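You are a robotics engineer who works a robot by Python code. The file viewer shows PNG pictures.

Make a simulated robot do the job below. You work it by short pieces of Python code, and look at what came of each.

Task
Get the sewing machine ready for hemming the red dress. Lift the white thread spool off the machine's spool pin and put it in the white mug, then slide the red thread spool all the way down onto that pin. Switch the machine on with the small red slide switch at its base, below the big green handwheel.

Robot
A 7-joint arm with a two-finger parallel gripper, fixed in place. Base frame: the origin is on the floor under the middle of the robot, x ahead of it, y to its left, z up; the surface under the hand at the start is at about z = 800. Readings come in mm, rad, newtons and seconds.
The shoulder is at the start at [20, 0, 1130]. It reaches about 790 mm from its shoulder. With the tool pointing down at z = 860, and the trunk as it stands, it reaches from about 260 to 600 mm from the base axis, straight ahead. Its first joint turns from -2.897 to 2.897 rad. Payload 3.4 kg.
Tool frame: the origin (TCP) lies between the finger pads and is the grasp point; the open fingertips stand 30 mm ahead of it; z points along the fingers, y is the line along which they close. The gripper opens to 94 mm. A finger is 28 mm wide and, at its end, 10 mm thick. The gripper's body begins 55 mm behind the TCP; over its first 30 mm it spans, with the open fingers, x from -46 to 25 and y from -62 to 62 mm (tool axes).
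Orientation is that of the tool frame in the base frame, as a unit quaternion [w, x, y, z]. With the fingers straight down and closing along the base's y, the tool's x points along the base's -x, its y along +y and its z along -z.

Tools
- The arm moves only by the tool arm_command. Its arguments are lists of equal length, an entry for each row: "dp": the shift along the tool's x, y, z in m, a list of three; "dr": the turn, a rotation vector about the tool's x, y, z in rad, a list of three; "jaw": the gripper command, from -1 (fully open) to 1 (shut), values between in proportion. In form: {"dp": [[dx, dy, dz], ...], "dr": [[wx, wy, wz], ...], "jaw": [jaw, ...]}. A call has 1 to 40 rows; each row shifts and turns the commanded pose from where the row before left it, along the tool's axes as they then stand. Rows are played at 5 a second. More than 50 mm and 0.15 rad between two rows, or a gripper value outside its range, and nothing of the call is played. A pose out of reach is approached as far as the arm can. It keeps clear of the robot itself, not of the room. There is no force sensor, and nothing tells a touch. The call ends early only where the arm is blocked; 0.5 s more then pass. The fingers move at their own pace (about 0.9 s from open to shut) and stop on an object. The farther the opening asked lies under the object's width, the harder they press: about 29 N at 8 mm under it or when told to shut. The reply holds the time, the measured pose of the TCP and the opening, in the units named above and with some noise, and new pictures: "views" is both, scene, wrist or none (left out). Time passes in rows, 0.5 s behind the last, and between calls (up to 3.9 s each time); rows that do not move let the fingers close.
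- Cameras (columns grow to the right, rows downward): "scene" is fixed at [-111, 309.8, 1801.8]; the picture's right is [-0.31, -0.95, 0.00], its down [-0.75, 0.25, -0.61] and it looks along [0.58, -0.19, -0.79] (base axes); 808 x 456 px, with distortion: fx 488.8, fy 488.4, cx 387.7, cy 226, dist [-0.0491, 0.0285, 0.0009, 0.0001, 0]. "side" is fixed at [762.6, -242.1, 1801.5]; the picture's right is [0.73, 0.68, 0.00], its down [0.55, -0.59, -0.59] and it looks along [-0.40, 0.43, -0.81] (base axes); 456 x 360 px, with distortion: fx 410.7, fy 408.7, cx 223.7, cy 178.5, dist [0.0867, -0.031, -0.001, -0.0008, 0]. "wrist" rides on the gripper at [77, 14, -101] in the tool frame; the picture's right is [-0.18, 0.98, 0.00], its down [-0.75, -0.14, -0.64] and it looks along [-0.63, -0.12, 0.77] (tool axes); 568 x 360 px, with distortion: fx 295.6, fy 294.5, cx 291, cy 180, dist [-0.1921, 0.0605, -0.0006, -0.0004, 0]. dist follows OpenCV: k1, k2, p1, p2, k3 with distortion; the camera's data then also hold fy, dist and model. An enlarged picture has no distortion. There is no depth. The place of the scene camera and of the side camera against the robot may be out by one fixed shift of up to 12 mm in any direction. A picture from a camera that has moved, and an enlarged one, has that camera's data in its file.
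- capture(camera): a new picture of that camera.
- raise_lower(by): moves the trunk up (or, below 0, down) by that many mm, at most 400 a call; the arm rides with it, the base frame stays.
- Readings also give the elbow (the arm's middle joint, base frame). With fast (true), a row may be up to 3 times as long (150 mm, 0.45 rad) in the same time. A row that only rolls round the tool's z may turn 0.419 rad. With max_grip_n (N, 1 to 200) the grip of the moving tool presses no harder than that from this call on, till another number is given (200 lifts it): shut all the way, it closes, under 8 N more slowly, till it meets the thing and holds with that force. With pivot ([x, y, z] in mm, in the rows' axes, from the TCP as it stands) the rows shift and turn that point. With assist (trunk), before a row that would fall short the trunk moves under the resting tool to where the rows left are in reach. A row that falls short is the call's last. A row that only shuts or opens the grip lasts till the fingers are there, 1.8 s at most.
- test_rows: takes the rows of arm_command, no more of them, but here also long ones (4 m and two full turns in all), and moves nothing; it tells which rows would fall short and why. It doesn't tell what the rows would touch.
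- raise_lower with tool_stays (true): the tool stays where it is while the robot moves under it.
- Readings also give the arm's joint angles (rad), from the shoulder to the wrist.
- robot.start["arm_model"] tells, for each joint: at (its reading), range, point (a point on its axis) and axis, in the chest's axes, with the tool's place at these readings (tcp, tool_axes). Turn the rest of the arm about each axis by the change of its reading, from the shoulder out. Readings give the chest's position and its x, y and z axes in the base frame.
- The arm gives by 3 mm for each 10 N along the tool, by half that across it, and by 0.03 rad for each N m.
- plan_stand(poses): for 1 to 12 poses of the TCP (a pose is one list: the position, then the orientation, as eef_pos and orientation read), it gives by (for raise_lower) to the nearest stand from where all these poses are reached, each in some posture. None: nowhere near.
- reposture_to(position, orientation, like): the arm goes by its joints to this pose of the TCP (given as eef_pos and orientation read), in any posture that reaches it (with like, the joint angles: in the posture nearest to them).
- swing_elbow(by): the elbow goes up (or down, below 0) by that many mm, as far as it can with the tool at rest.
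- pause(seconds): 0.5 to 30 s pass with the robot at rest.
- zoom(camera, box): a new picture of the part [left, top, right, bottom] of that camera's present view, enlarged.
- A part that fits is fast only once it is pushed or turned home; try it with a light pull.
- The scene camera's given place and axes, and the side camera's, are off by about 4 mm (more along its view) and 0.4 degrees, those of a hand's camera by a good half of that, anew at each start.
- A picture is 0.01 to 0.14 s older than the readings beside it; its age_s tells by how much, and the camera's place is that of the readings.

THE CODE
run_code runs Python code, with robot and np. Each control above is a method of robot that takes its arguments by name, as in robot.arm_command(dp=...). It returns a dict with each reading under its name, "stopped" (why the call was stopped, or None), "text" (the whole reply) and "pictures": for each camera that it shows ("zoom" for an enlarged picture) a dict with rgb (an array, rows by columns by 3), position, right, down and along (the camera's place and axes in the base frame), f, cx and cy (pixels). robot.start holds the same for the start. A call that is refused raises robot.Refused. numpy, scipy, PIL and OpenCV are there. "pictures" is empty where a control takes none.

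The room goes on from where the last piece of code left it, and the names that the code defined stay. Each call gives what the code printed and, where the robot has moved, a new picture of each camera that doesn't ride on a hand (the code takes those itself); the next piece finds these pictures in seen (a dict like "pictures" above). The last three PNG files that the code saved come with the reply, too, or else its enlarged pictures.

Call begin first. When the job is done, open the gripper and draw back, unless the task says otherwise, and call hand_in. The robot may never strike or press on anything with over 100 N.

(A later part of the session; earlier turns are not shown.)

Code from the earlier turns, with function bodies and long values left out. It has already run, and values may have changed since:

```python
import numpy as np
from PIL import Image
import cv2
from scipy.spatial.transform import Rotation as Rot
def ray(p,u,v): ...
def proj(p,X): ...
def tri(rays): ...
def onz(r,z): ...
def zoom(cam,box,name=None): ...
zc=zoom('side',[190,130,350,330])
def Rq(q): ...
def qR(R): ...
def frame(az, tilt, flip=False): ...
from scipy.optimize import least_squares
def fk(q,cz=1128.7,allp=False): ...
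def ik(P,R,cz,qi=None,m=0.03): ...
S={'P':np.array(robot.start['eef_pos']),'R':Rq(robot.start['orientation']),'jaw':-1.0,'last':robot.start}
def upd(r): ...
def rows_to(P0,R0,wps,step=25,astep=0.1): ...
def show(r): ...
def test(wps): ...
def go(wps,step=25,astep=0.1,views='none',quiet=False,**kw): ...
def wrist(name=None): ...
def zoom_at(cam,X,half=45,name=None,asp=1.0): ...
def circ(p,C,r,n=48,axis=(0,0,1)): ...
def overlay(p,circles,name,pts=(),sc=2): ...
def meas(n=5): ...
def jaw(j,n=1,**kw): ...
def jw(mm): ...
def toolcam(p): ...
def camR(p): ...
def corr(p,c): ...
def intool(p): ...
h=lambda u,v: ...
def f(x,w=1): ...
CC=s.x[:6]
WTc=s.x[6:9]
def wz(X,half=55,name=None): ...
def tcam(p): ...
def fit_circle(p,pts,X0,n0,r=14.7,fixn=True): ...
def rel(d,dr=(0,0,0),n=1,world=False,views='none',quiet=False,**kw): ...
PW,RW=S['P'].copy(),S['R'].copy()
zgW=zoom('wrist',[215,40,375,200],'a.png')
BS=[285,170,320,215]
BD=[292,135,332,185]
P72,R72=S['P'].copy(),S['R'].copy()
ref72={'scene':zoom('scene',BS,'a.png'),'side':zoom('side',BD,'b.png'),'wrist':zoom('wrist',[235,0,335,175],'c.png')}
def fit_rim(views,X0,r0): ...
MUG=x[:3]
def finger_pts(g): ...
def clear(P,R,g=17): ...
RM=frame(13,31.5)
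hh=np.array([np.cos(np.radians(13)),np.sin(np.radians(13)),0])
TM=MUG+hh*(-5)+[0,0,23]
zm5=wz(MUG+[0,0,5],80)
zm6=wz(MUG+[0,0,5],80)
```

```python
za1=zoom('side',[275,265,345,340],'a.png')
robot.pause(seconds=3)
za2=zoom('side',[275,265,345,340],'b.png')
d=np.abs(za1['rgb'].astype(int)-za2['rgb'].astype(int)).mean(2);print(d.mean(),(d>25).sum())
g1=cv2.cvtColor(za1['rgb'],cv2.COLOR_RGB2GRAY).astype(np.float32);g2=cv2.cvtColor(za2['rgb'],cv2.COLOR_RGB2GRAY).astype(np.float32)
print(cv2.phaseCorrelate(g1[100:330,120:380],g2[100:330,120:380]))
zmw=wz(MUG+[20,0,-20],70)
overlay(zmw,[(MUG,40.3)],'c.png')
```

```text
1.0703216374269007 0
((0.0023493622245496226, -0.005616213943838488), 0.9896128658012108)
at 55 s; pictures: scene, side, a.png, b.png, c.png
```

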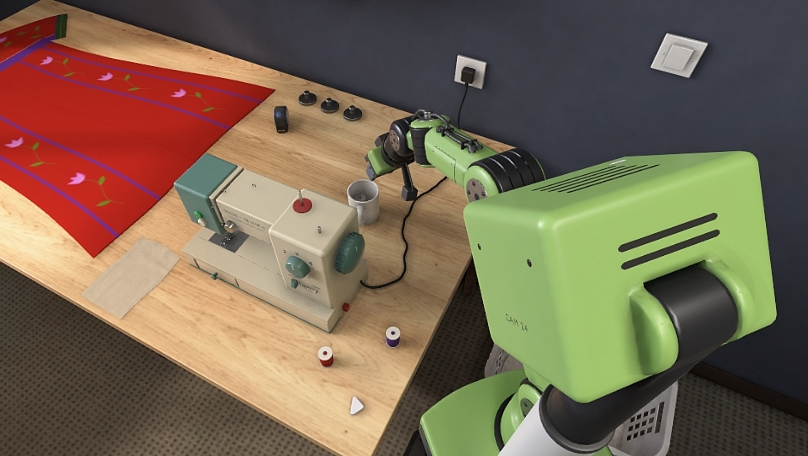

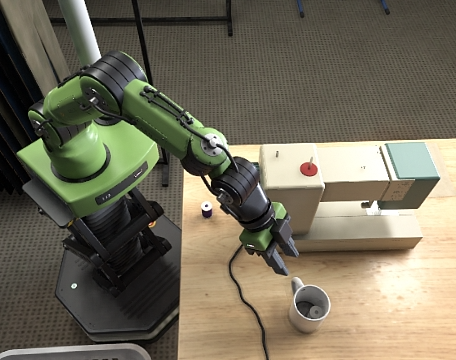

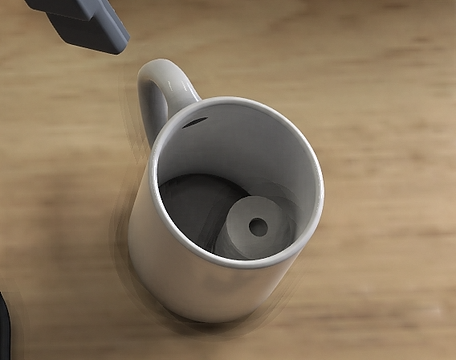

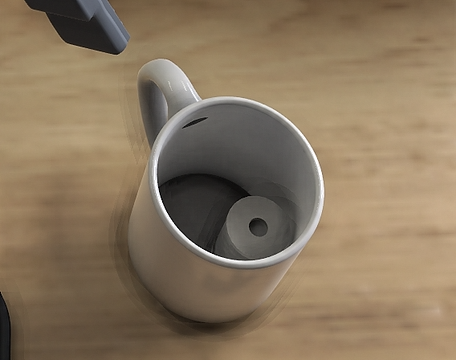

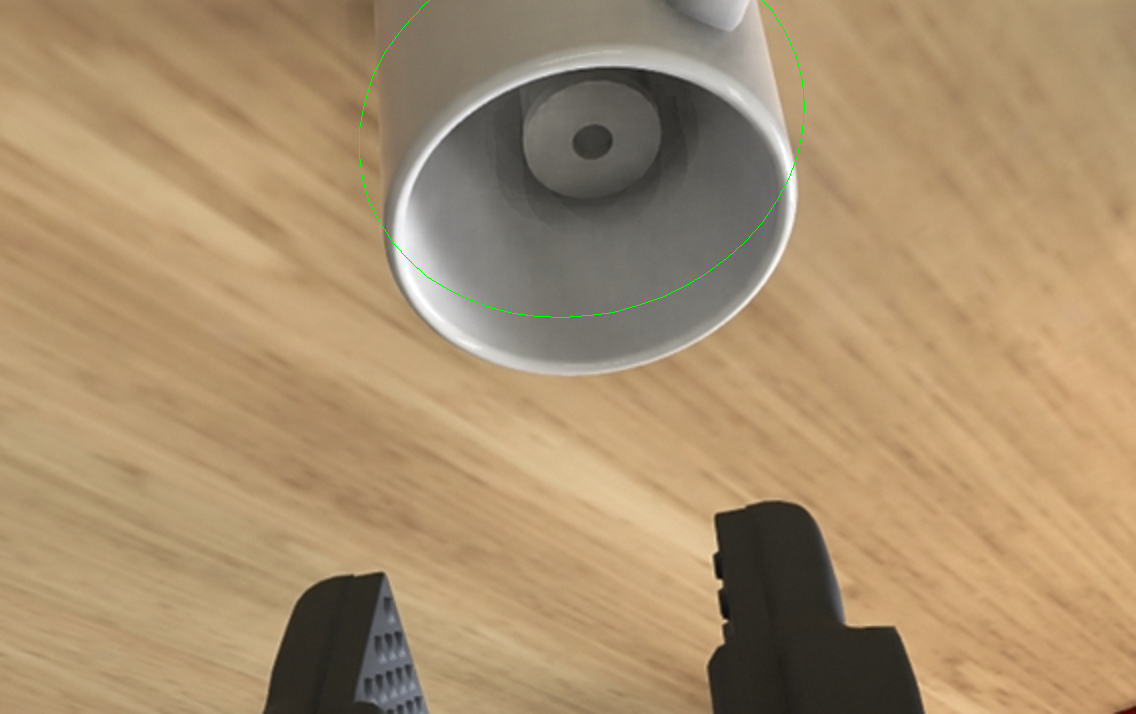

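```python
zsc=zoom('scene',[340,170,400,235])
mA=(zmw,[h(*a) for a in [(385,245),(430,329),(570,375),(720,328),(797,195)]])
mB=(za2,[(149,175),(324,190),(240,268),(230,97),(185,248),(300,245),(300,130)])
x,e=fit_rim([mA,mB],[690,120,892],40);print(x,e,'shift',x[:3]-MUG)
print('spool top',tri([ray(zmw,*h(592,142)),ray(za2,257.5,227)]))
z0=zc
print('handle before',onz(ray(z0,262,262),875)[:2]-onz(ray(z0,289,302),892)[:2],'after',onz(ray(za2,160,65),875)[:2]-onz(ray(za2,236.5,182),892)[:2])
```

```text
[688.72 121.88 891.72  40.32] [ 0.   0.1 -0.3  0.2 -0.2 -0.5  0.3  0.  -0.3  0.8 -0.9  0.6] shift [18.85  3.2  -0.77]
spool top (array([706.47, 127.98, 848.58]), [0.14, 0.14])
handle before [-60.04  25.79] after [-62.97  28.33]
at 55 s; pictures: 164_zoom.png
```

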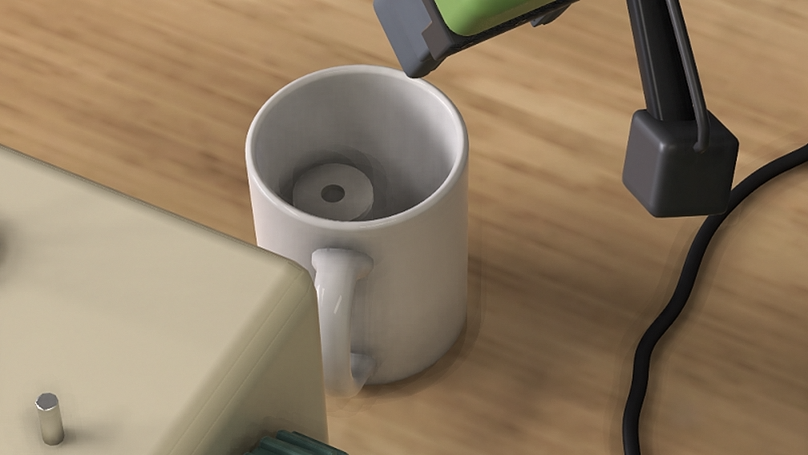

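```python
jaw(jw(64),2)
r=robot.raise_lower(by=130);upd(r);show(r)
RR=frame(46,30)
RED=np.array([317.5,310,847.])
wps=[([420,130,1190],frame(22,25)),([300,270,1150],frame(46,20)),([290,280,960],frame(46,20))]
test(wps+[(RED+[-5,-5,7],RR)])
```

```text
P [ 600.7   95.  1049.5] grip 64.3 q [-0.1   0.72  0.07  1.36 -0.01  0.51 -0.08] elbow [257.3, 28.9, 1323.5] cz 1099.5 stopped None
P [ 600.1   96.6 1179.2] grip 64.3 q [-0.1   0.72  0.08  1.36  0.01  0.51 -0.08] elbow [256.1, 27.0, 1452.5] cz 1228.6 stopped None
every row is in reach
at 58 s; pictures: scene, side
```

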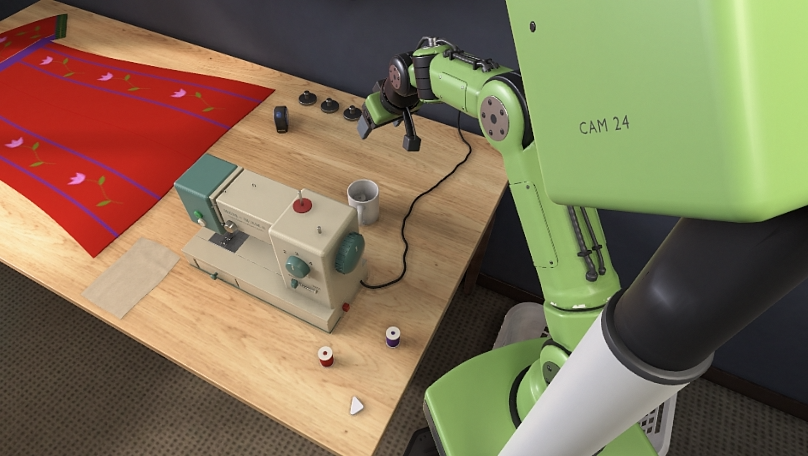

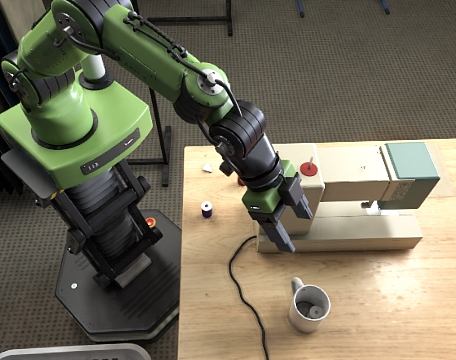

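```python
go(wps[:2],step=22)
go([([285,280,1000],frame(46,15))],step=20)
wr0=wrist('a.png')
go([([280,275,920],frame(46,15))],step=15)
zr1=wz(RED-[0,0,20],50,'b.png');wr1=wrist('c.png')
```

```text
P [ 298.8  266.3 1152.6] grip 64.3 q [-0.49  0.31  0.34  2.18  0.11  0.31 -0.06] elbow [127.2, 72.4, 1526.6] cz 1228.5 stopped None
 err [-1.2 -3.7  2.6] [-0.07 -0.2   0.27]
P [285.  278.7 999.2] grip 64.3 q [-0.61  0.77  0.31  2.19  0.22 -0.06 -0.01] elbow [216.3, 153.0, 1437.9] cz 1229.4 stopped None
 err [ 0.  -1.3 -0.8] [0.07 0.02 0.36]
P [279.6 276.7 920.7] grip 64.3 q [-0.64  1.01  0.28  2.15  0.23 -0.26 -0.01] elbow [247.7, 181.3, 1371.7] cz 1229.4 stopped None
 err [-0.4  1.7  0.7] [-0.12  0.11 -0.42]
at 66 s; pictures: scene, side, a.png, b.png, c.png
```

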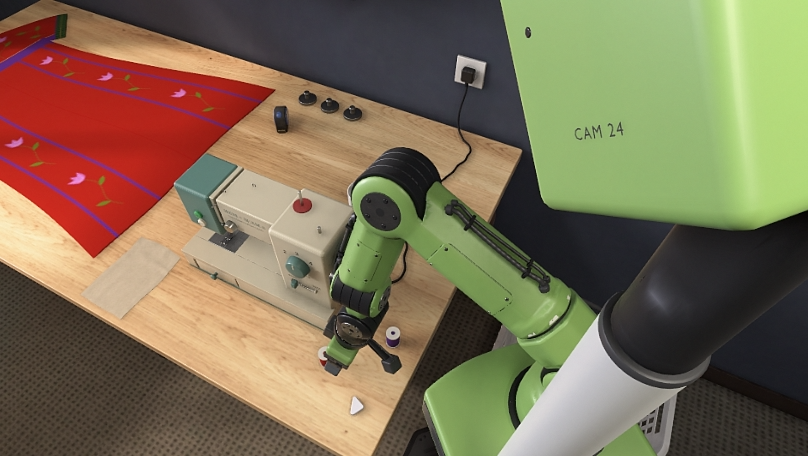

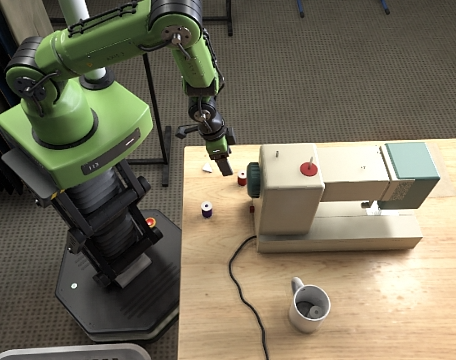

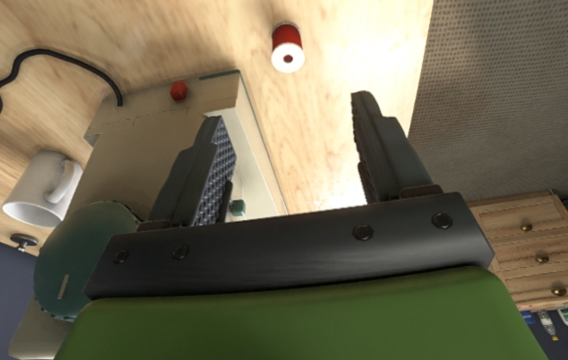

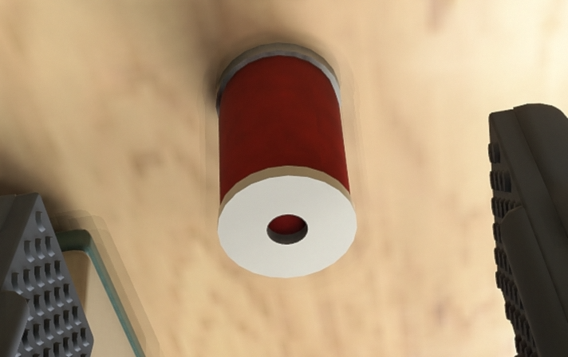

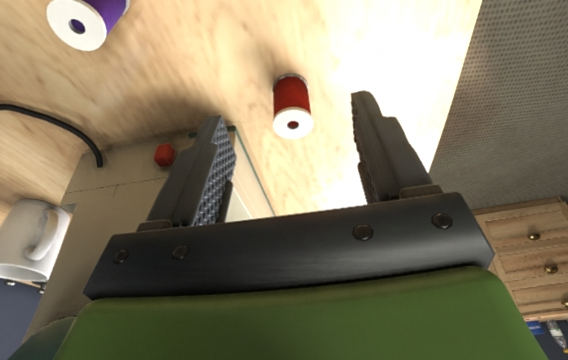

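```python
SW=np.array([413,241,840.])
zsw1=wz(SW,35,'a.png')
X,e=tri([ray(corr(wr0,CC),288,58.5),ray(zr1,287.3,229.3),ray(zc,179,79)]);print(X,e)
go([([283,274,900],RR)],step=12)
zr2=wz(RED-[0,0,20],50,'b.png')
zsw2=wz(SW,35,'c.png')
```

```text
[317.57 311.61 845.45] [1.1, 0.84, 0.34]
P [283.8 275.  898.4] grip 64.3 q [-0.64  1.15  0.25  2.26  0.23 -0.77 -0.  ] elbow [264.2, 190.9, 1331.3] cz 1229.4 stopped None
 err [ 0.8  1.  -1.6] [-0.44  0.11 -0.04]
at 68 s; pictures: scene, side, a.png, b.png, c.png
```

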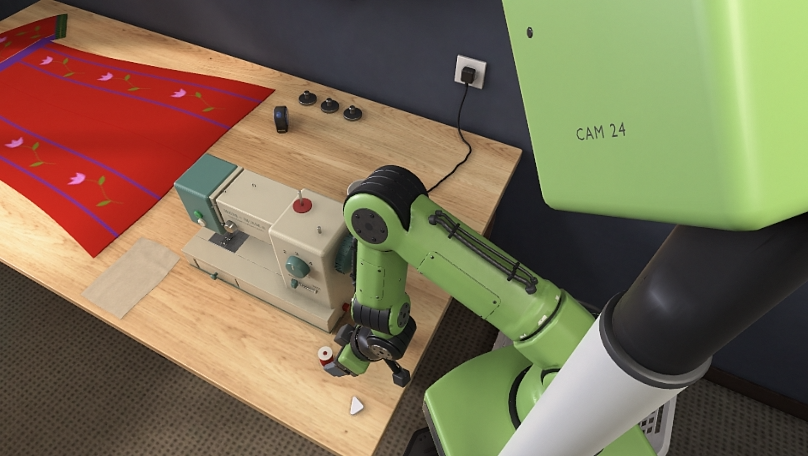

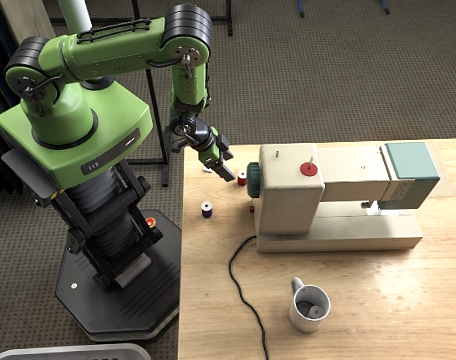

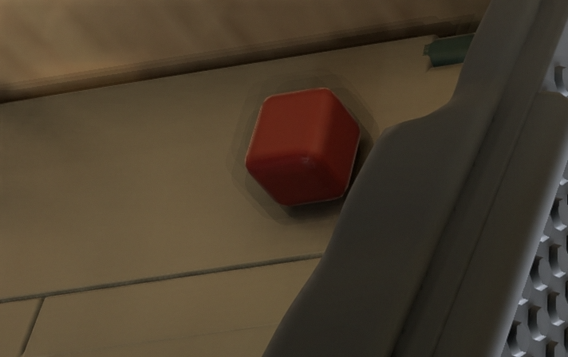

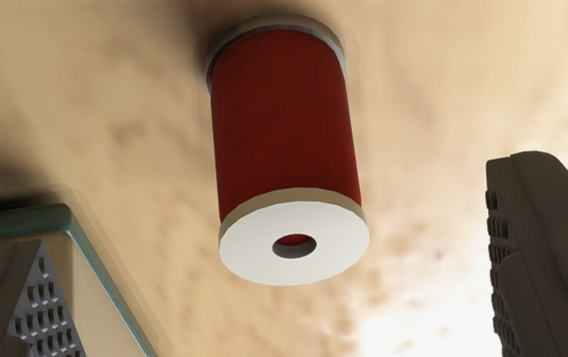

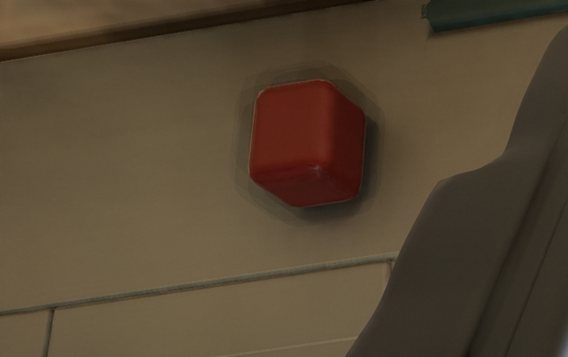

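```python
RED,e=tri([ray(corr(wr0,CC),288,58.5),ray(zr1,287.3,229.3),ray(zr2,294.3,245.7),ray(zc,179,79)]);print(RED,e)
print('white top in tool',RW.T@(WTc-PW))
GR=RED-RR@np.array([-3.0,0,9.6]);print(GR)
go([(GR-30*RR[:,2],RR)],step=10)
go([(GR,RR)],step=7)
robot.pause(seconds=0.5)
zgR=zoom('wrist',[215,40,375,200])
Image.fromarray(np.vstack([zgW['rgb'],zgR['rgb']])).resize((852,1071),Image.BICUBIC).save('a.png')
```

```text
[317.61 311.63 845.15] [1.19, 0.76, 0.4, 0.35]
white top in tool [-2.5  -0.07  9.78]
[312.47 306.31 851.96]
P [301.5 293.9 879.1] grip 64.3 q [-0.63  1.22  0.25  2.12  0.2  -0.71 -0.06] elbow [267.8, 191.3, 1307.8] cz 1229.4 stopped None
 err [-0.55 -1.62  1.16] [ 0.5  -0.04  0.09]
P [312.9 308.3 850.8] grip 64.3 q [-0.64  1.3   0.24  1.99  0.19 -0.66 -0.08] elbow [269.9, 196.5, 1285.0] cz 1229.4 stopped None
 err [ 0.43  1.99 -1.16] [-0.08  0.11  0.08]
at 71 s; pictures: scene, side, a.png
```

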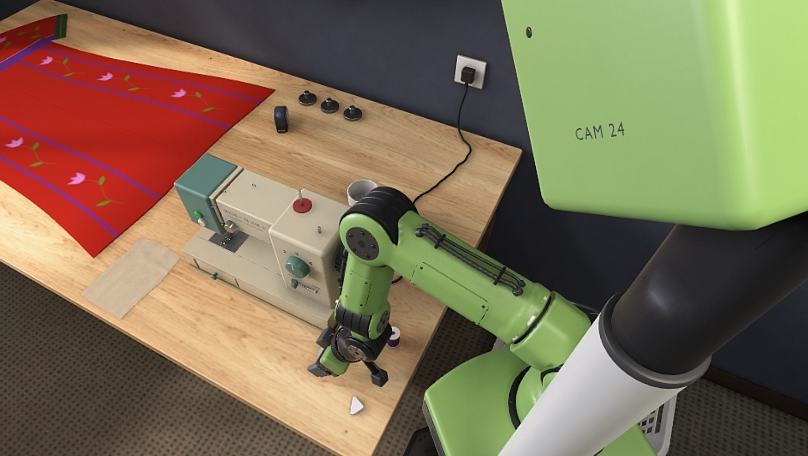

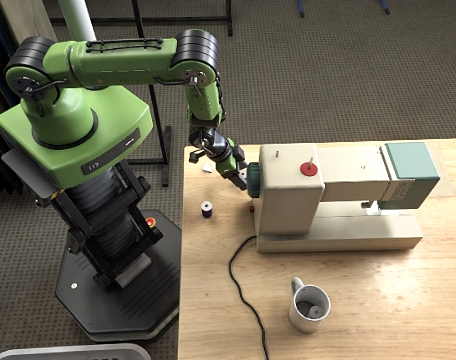

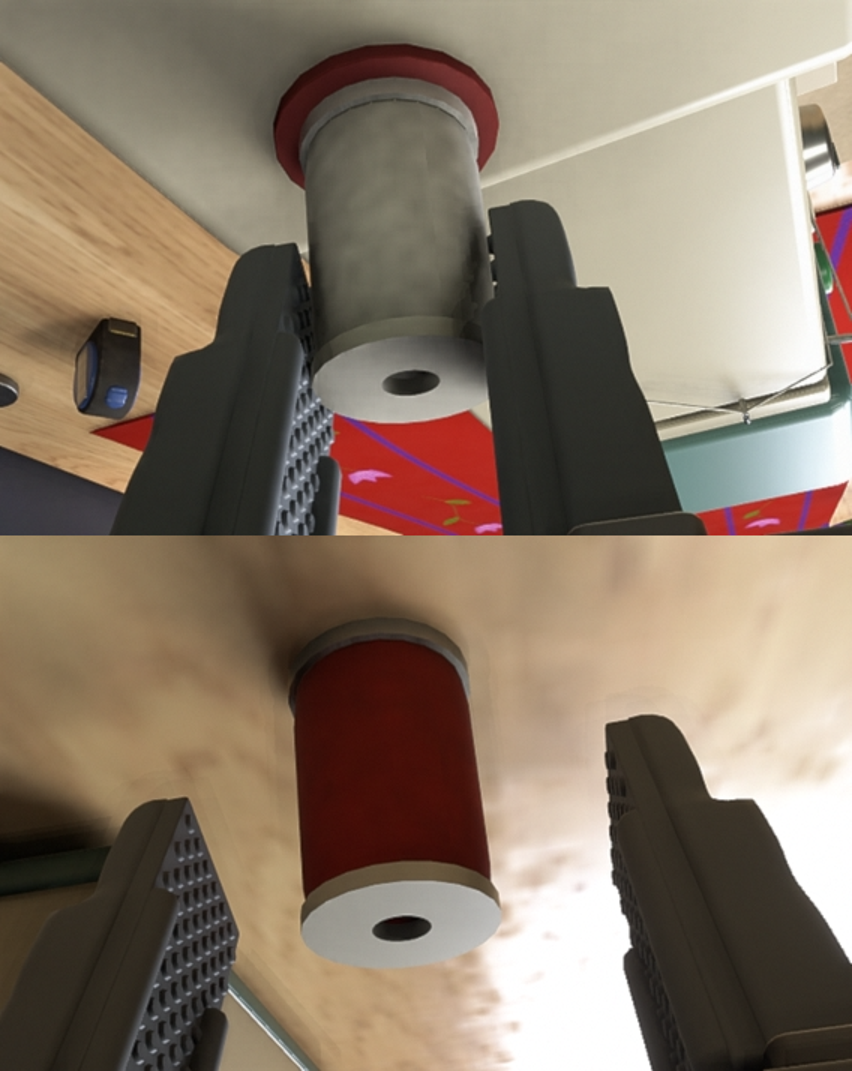

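```python
upd(robot.pause(seconds=0.5))
rel([0,-1.4,0])
jaw(jw(40),2)
r=jaw(1,2,max_grip_n=15);upd(r)
r=robot.pause(seconds=0.5);upd(r);show(r)
PR,RRg=S['P'].copy(),S['R'].copy()
zgR=zoom('wrist',[215,40,375,200])
rel([0,0,30],n=6,world=True)
zgR2=zoom('wrist',[215,40,375,200])
Image.fromarray(np.vstack([zgW['rgb'],zgR['rgb'],zgR2['rgb']])).save('a.png')
```

```text
P [312.9 306.2 850.4] grip 64.3 q [-0.64  1.3   0.24  1.99  0.19 -0.66 -0.09] elbow [271.7, 194.6, 1283.6] cz 1229.4 stopped None
P [313.4 306.2 850.3] grip 40.3 q [-0.63  1.3   0.24  1.99  0.18 -0.66 -0.1 ] elbow [274.5, 196.1, 1282.9] cz 1229.4 stopped None
P [312.9 306.1 850.4] grip 29.1 q [-0.64  1.3   0.24  1.99  0.19 -0.66 -0.09] elbow [274.8, 196.5, 1282.6] cz 1229.4 stopped None
P [313.  305.9 850.5] grip 29.1 q [-0.64  1.3   0.24  1.99  0.19 -0.66 -0.09] elbow [274.8, 196.5, 1282.6] cz 1229.4 stopped None
P [314.2 306.3 880.1] grip 29.1 q [-0.64  1.2   0.25  2.06  0.2  -0.63 -0.07] elbow [269.6, 191.8, 1313.1] cz 1229.4 stopped None
at 78 s; pictures: scene, side, a.png
```

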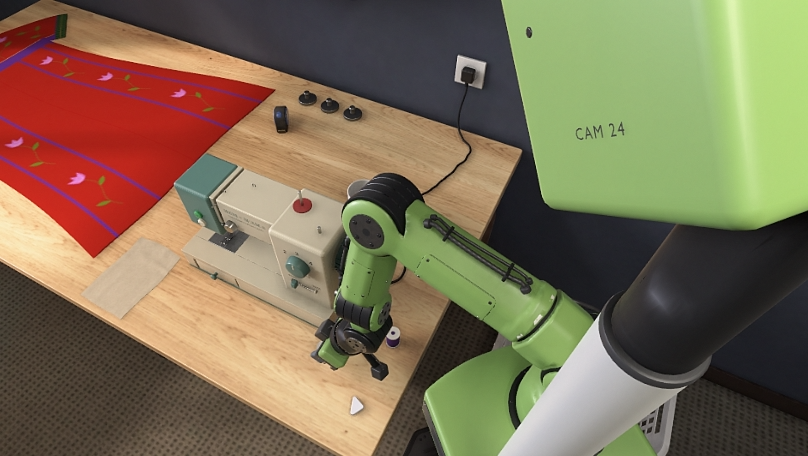

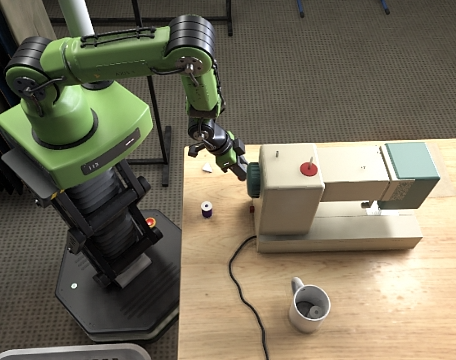

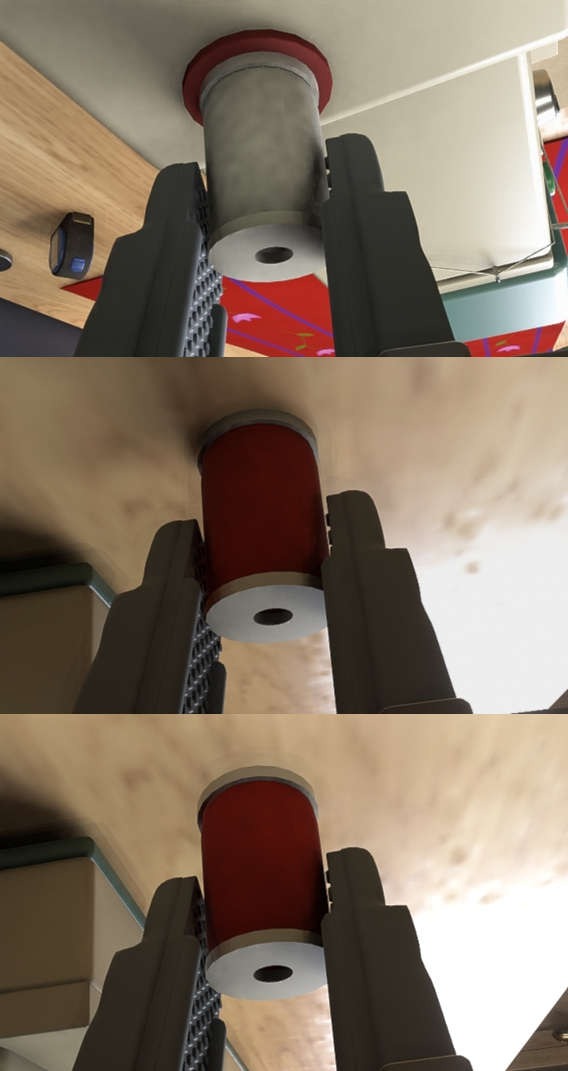

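```python
wps=[([295,290,930],RR),([300,295,1100],RR),([330,295,1215],frame(42,30)),([500,279,1218],R72),(P72,R72)]
test(wps)
go(wps[:3],step=22)
go(wps[3:4],step=18)
go(wps[4:],step=6)
upd(robot.pause(seconds=0.5));print(S['P']-P72,np.degrees(Rot.from_matrix(S['R']@R72.T).as_rotvec()))
cur={'scene':zoom('scene',BS,'a.png'),'side':zoom('side',BD,'b.png'),'wrist':zoom('wrist',[235,0,335,175],'c.png')}
```

```text
every row is in reach
P [ 329.7  296.9 1216.8] grip 29.1 q [-0.51  0.23  0.34  2.05  0.12  0.34  0.01] elbow [108.0, 64.4, 1533.4] cz 1229.6 stopped None
 err [-0.3  1.9  1.8] [-0.03  0.31  0.24]
P [ 499.2  277.1 1218.1] grip 29.1 q [-0.42  0.58  0.21  1.46  0.17  0.58 -0.08] elbow [203.8, 90.9, 1478.4] cz 1229.0 stopped None
 err [-0.8 -1.9  0.1] [ 0.14 -0.08  0.02]
P [ 515.5  277.2 1205.1] grip 29.1 q [-0.41  0.64  0.2   1.41  0.16  0.57 -0.09] elbow [216.6, 94.6, 1468.1] cz 1229.0 stopped None
 err [-0.1 -0.8  0.8] [ 0.11 -0.09  0.13]
[-0.1 -0.7  0.8] [ 0.11 -0.09  0.13]
at 86 s; pictures: scene, side, a.png, b.png, c.png
```

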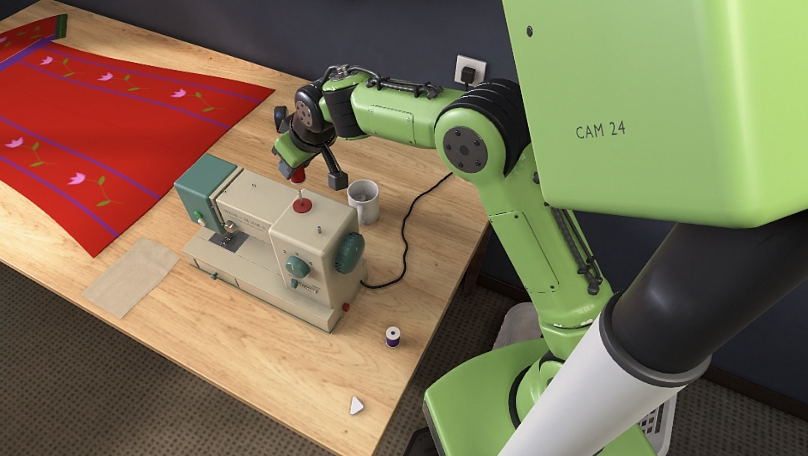

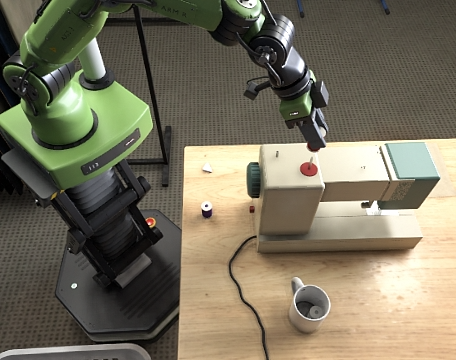

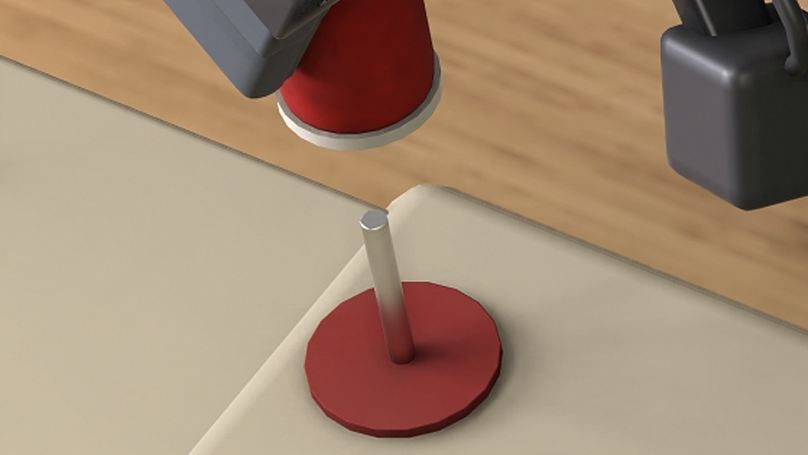

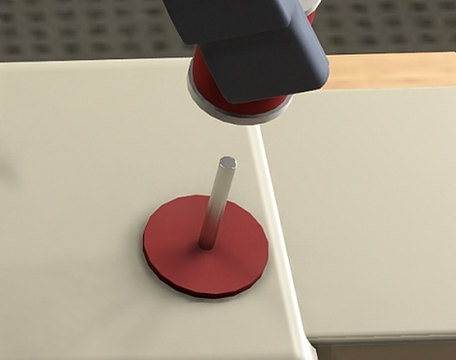

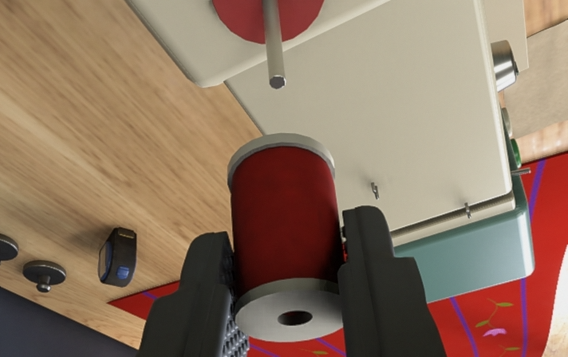

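```python
from scipy.ndimage import map_coordinates,gaussian_filter
PIN=np.array([522.0,282.3,1119.5])
def anchored(p,uv,ref):
    o,d=ray(ref,*uv);X=o+d*((PIN-o)@d);q=dict(p);q['position']=np.array(p['position'])+(PIN-X);return q
PUV={'scene':(373.3,219.5),'side':(228,162)}
def anch(p,cam): return anchored(p,PUV[cam],ref72[cam])
def flange_fit(pics,C0,r=14.7,span=75,w=9,its=3):
    C=np.array(C0,float);ims={c:gaussian_filter(p['rgb'].astype(float),(0.8,0.8,0)) for c,p in pics.items()}
    for it in range(its):
        E=[]
        for c,p in pics.items():
            v=p['position']-C;a0=np.arctan2(v[1],v[0])
            for t in a0+np.radians(np.linspace(-span,span,25)):
                e=np.array([np.cos(t),np.sin(t),0]);tt=np.array([-np.sin(t),np.cos(t),0])
                uv=proj(p,C+r*e);tg=proj(p,C+r*e+0.1*tt)-uv;n=np.array([tg[1],-tg[0]]);n/=np.linalg.norm(n)
                if n@(uv-proj(p,C))<0:n=-n
                ss=np.arange(-w,w+.1,0.25);pts=uv+ss[:,None]*n
                prof=np.stack([map_coordinates(ims[c][...,k],[pts[:,1],pts[:,0]],order=1) for k in range(3)],1)
                g=np.linalg.norm(np.gradient(prof,axis=0),axis=1)
                pk=[i for i in range(1,len(g)-1) if g[i]>=g[i-1] and g[i]>=g[i+1] and g[i]>0.3*g.max() and g[i]>1.0]
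                if pk: E.append((c,pts[pk[-1]]))
        def f(x): return [np.linalg.norm(onz(ray(pics[c],*uv),x[2])-x)-r for c,uv in E]
        s=least_squares(f,C,loss='soft_l1',f_scale=0.15);C=s.x;w=max(3,w*0.5)
    return C,np.median(np.abs(s.fun)),E
def show_fit(pics,C,name,r=14.7):
    ims=[]
    for c,p in pics.items():
        overlay(p,[(C,r),(C,4.3),([PIN[0],PIN[1],C[2]],2.5)],'t.png');im=Image.open('t.png').convert('RGB');u,v=(proj(p,C)*2).astype(int)
        ims.append(np.array(im.crop((u-220,v-200,u+220,v+300))))
    Image.fromarray(np.hstack(ims)).save(name)
pw={c:anch(ref72[c],c) for c in PUV};pr={c:anch(cur[c],c) for c in PUV}
Cw,e,_=flange_fit(pw,PIN+[0,0,32]);print('white',Cw-PIN,e)
Cr,e,_=flange_fit(pr,PIN+[-2,-1,34]);print('red',Cr-PIN,e)
show_fit(pw,Cw,'a.png');show_fit(pr,Cr,'b.png')
import os;os.remove('t.png')
print('red axis',S['R']@RRg.T@np.array([0,0,1.])*57.3,'white axis',R72@RW.T@np.array([0,0,1.])*57.3)
```

```text
white [ 0.43 -0.99 32.86] 0.08485667466095137
red [-1.76 -2.44 35.71] 0.09599209968361144
red axis [ 0.01 -0.03 57.3 ] white axis [-0.  -0.  57.3]
at 86 s; pictures: a.png, b.png
```

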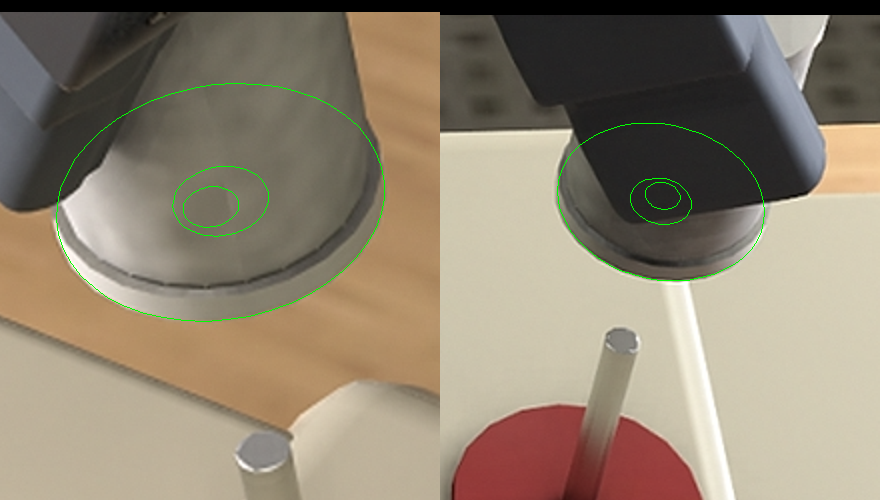

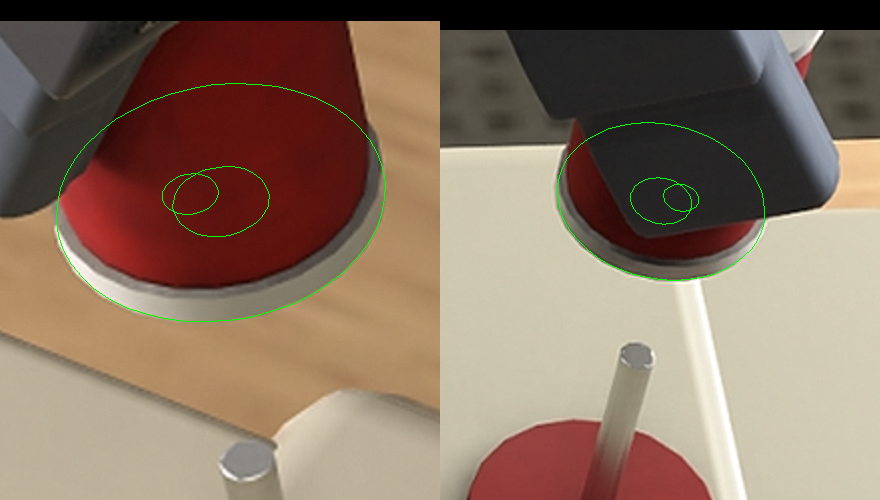

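```python
def look(C0,name='a.png',r=14.85):
    pics={'scene':anch(zoom('scene',BS),'scene'),'side':anch(zoom('side',BD),'side')}
    C,e,_=flange_fit(pics,C0,r=r,w=7);print('offset',C-PIN,'res',round(e,2))
    show_fit(pics,C,name,r);os.remove('t.png');return C
rel([1.8,2.4,-29.5],n=8,world=True)
upd(robot.pause(seconds=0.6))
C=look(PIN+[0,0,6.2])
zoom('wrist',[235,0,335,175],'b.png');
```

```text
P [ 517.7  279.9 1174.4] grip 29.1 q [-0.42  0.68  0.2   1.44  0.16  0.49 -0.09] elbow [224.8, 96.8, 1460.1] cz 1229.0 stopped None
offset [ 0.09 -0.06  6.24] res 0.12
at 89 s; pictures: scene, side, a.png, b.png
```

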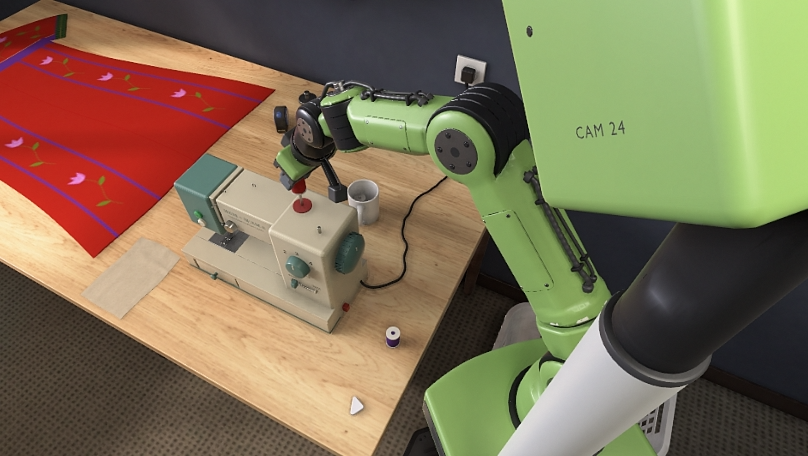

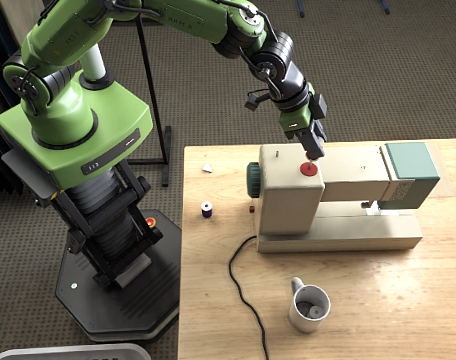

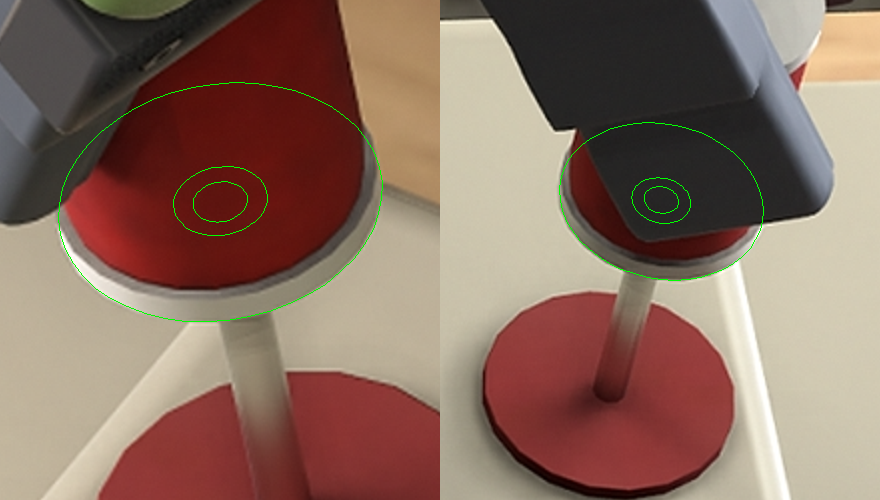

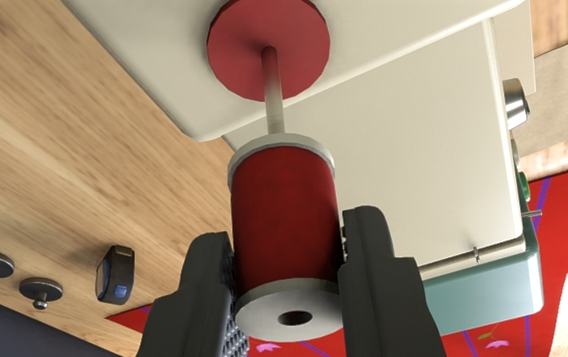

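```python
zb0=zoom('wrist',[235,0,335,175])
rel([0,0,-11],n=8,world=True)
upd(robot.pause(seconds=0.5))
C=look(PIN+[0,0,-4.8])
zb1=zoom('wrist',[235,0,335,175])
Image.fromarray(np.hstack([zb0['rgb'][:,150:420],zb1['rgb'][:,150:420]])).resize((1080,714),Image.BICUBIC).save('b.png')
```

```text
P [ 517.1  280.3 1164. ] grip 29.1 q [-0.42  0.7   0.2   1.46  0.16  0.46 -0.08] elbow [229.0, 100.8, 1455.4] cz 1229.0 stopped None
offset [-0.    0.42 -5.28] res 0.13
at 91 s; pictures: scene, side, a.png, b.png
```

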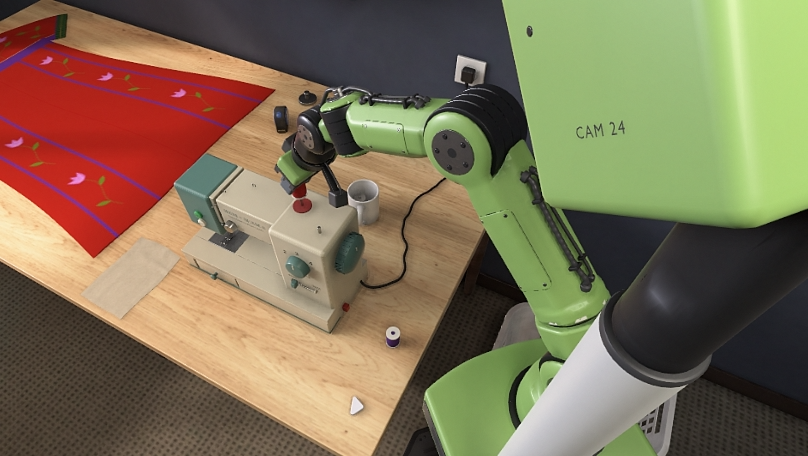

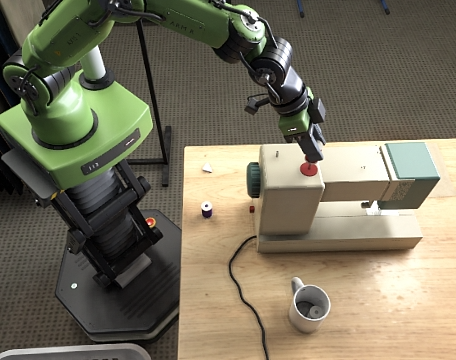

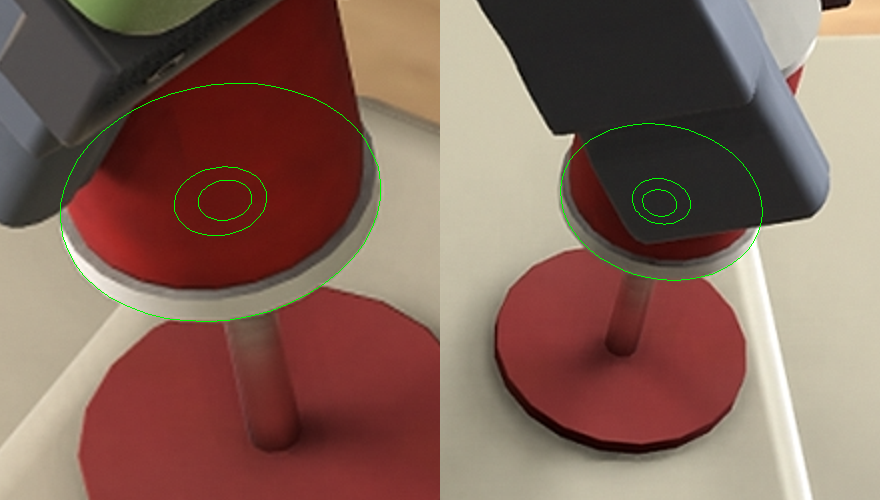

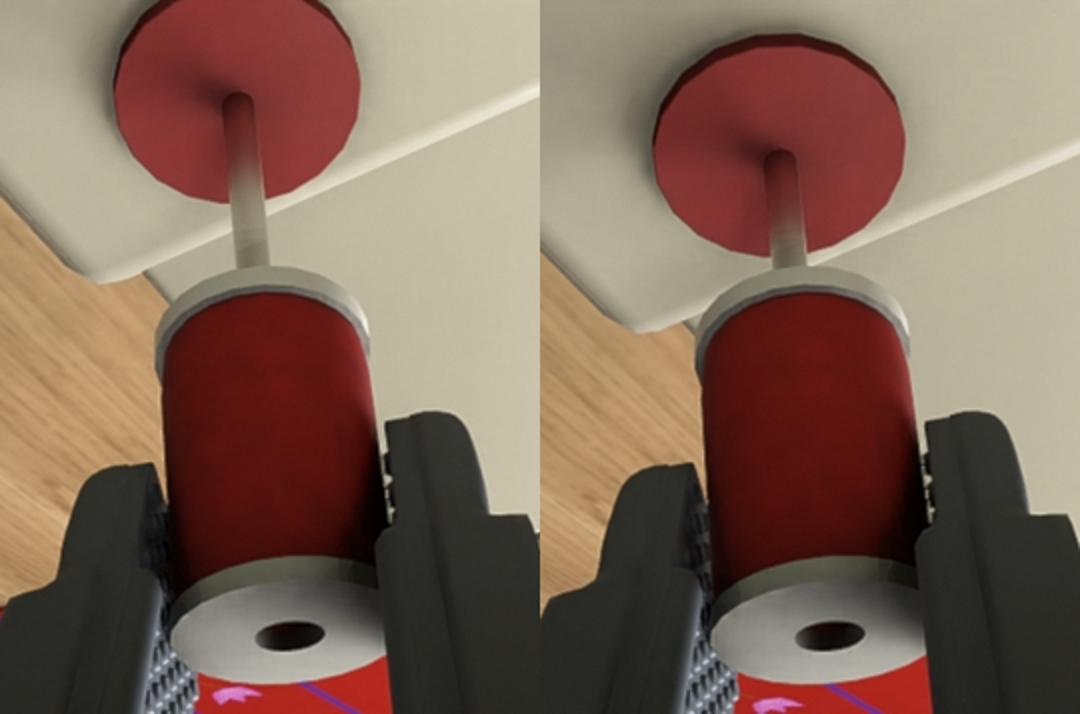

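```python
rel([0,-0.3,-16],n=8,world=True)
C=look(PIN+[0,0,-21.3])
off=C-PIN
assert abs(off[2]+21.3)<1.5
rel([-off[0]*0.7,-off[1]*0.7,-15],n=8,world=True)
upd(robot.pause(seconds=0.5))
zb1=zoom('wrist',[235,0,335,175])
Image.fromarray(np.hstack([zb0['rgb'][:,150:420],zb1['rgb'][:,150:420]])).resize((1080,714),Image.BICUBIC).save('b.png')
C=look(PIN+[0,0,-36.3])
```

```text
P [ 517.5  278.7 1148.9] grip 29.1 q [-0.42  0.72  0.2   1.48  0.15  0.42 -0.08] elbow [235.3, 104.4, 1449.5] cz 1229.0 stopped None
offset [  0.49   0.05 -20.57] res 0.17
P [ 518.1  279.8 1133.2] grip 29.1 q [-0.41  0.74  0.19  1.5   0.15  0.37 -0.08] elbow [240.6, 104.3, 1440.4] cz 1229.0 stopped None
offset [  0.12  -0.65 -35.36] res 0.15
at 96 s; pictures: scene, side, b.png, a.png
```

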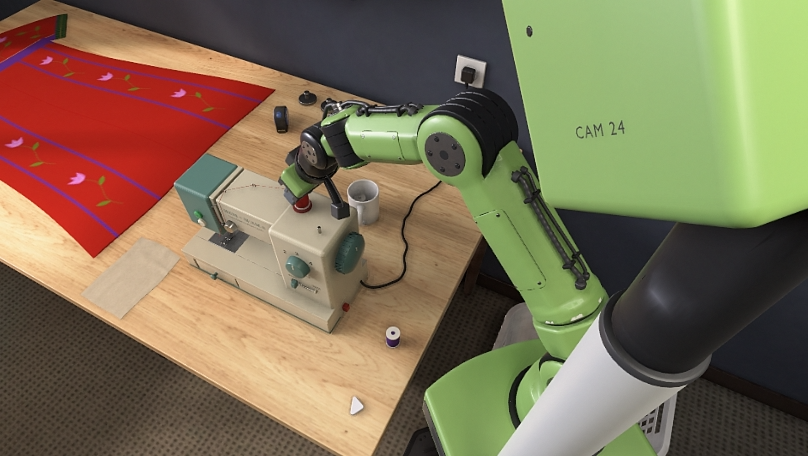

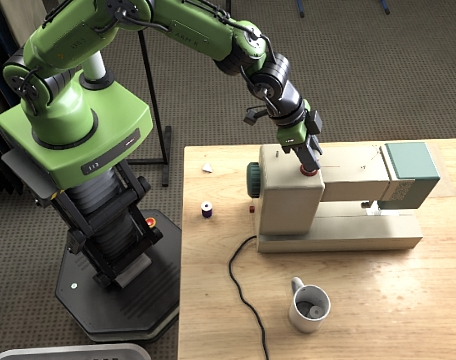

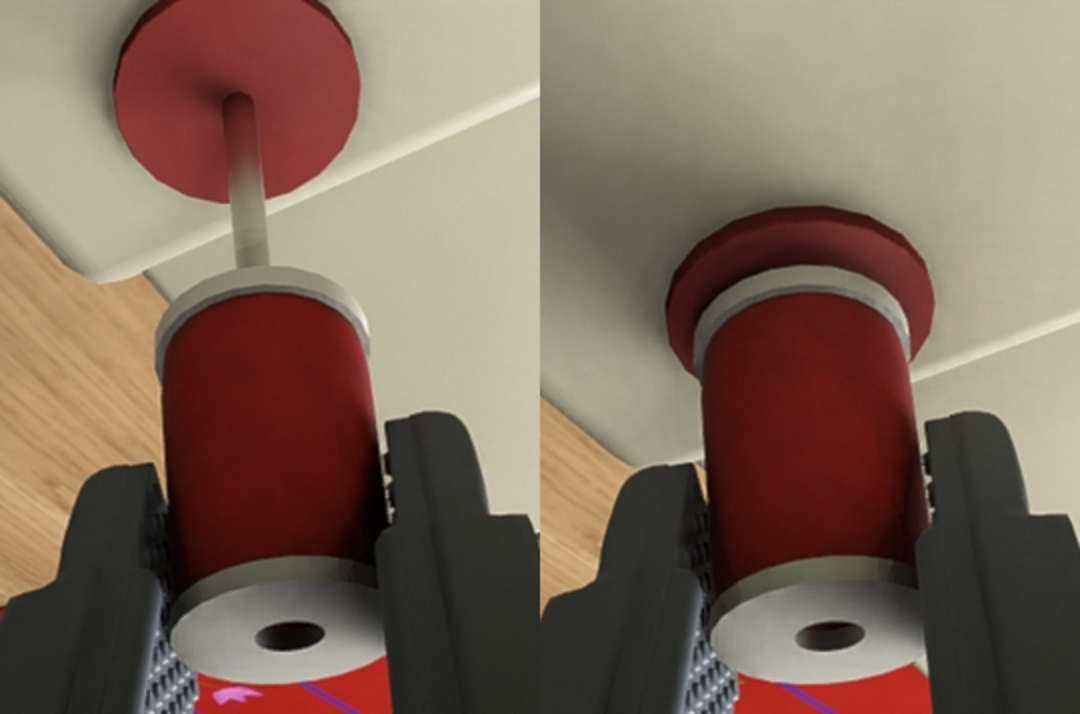

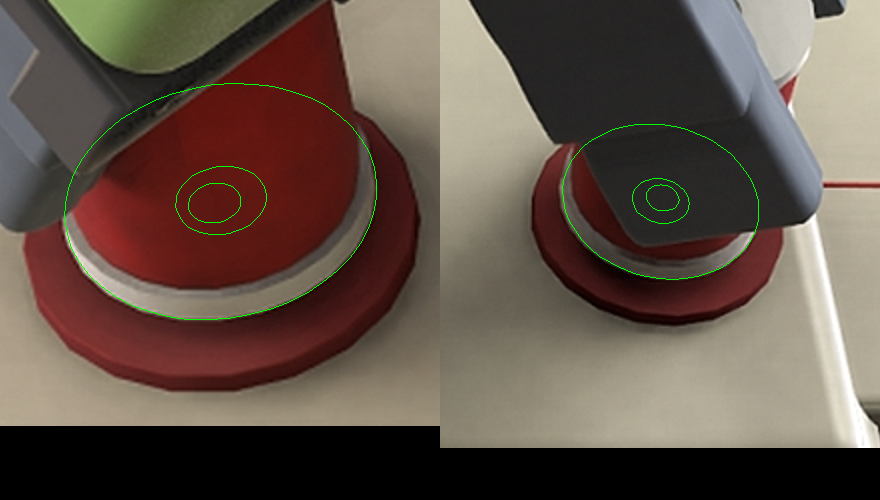

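```python
rel([0,0.4,-4.3],n=4,world=True)
upd(robot.pause(seconds=0.5))
C=look(PIN+[0,0,-39.2])
jaw(jw(60),3);upd(S['last'])
rel([0,0,-50],n=8)
rel([-20,-12,30],n=4,world=True)
C=look(PIN+[0,0,-39.2])
zoom('scene',[260,160,420,280],'b.png');z=wz(PIN-[0,0,20],50,'c.png')
```

```text
P [ 517.9  279.3 1130.5] grip 29.1 q [-0.42  0.75  0.19  1.5   0.15  0.36 -0.08] elbow [242.2, 104.6, 1442.1] cz 1229.0 stopped None
offset [ -0.03   0.22 -39.37] res 0.22
P [ 518.2  279.8 1128.8] grip 59.8 q [-0.42  0.75  0.19  1.49  0.15  0.37 -0.08] elbow [241.0, 108.2, 1441.7] cz 1229.0 stopped None
P [ 495.1  268.5 1172.9] grip 59.8 q [-0.41  0.62  0.2   1.58  0.15  0.42 -0.07] elbow [212.7, 91.7, 1472.6] cz 1229.0 stopped None
P [ 475.2  256.3 1202.1] grip 59.8 q [-0.39  0.51  0.21  1.65  0.14  0.46 -0.06] elbow [189.7, 78.2, 1495.1] cz 1229.0 stopped None
offset [ -0.06   0.41 -39.42] res 0.22
at 102 s; pictures: scene, side, a.png, b.png, c.png
```

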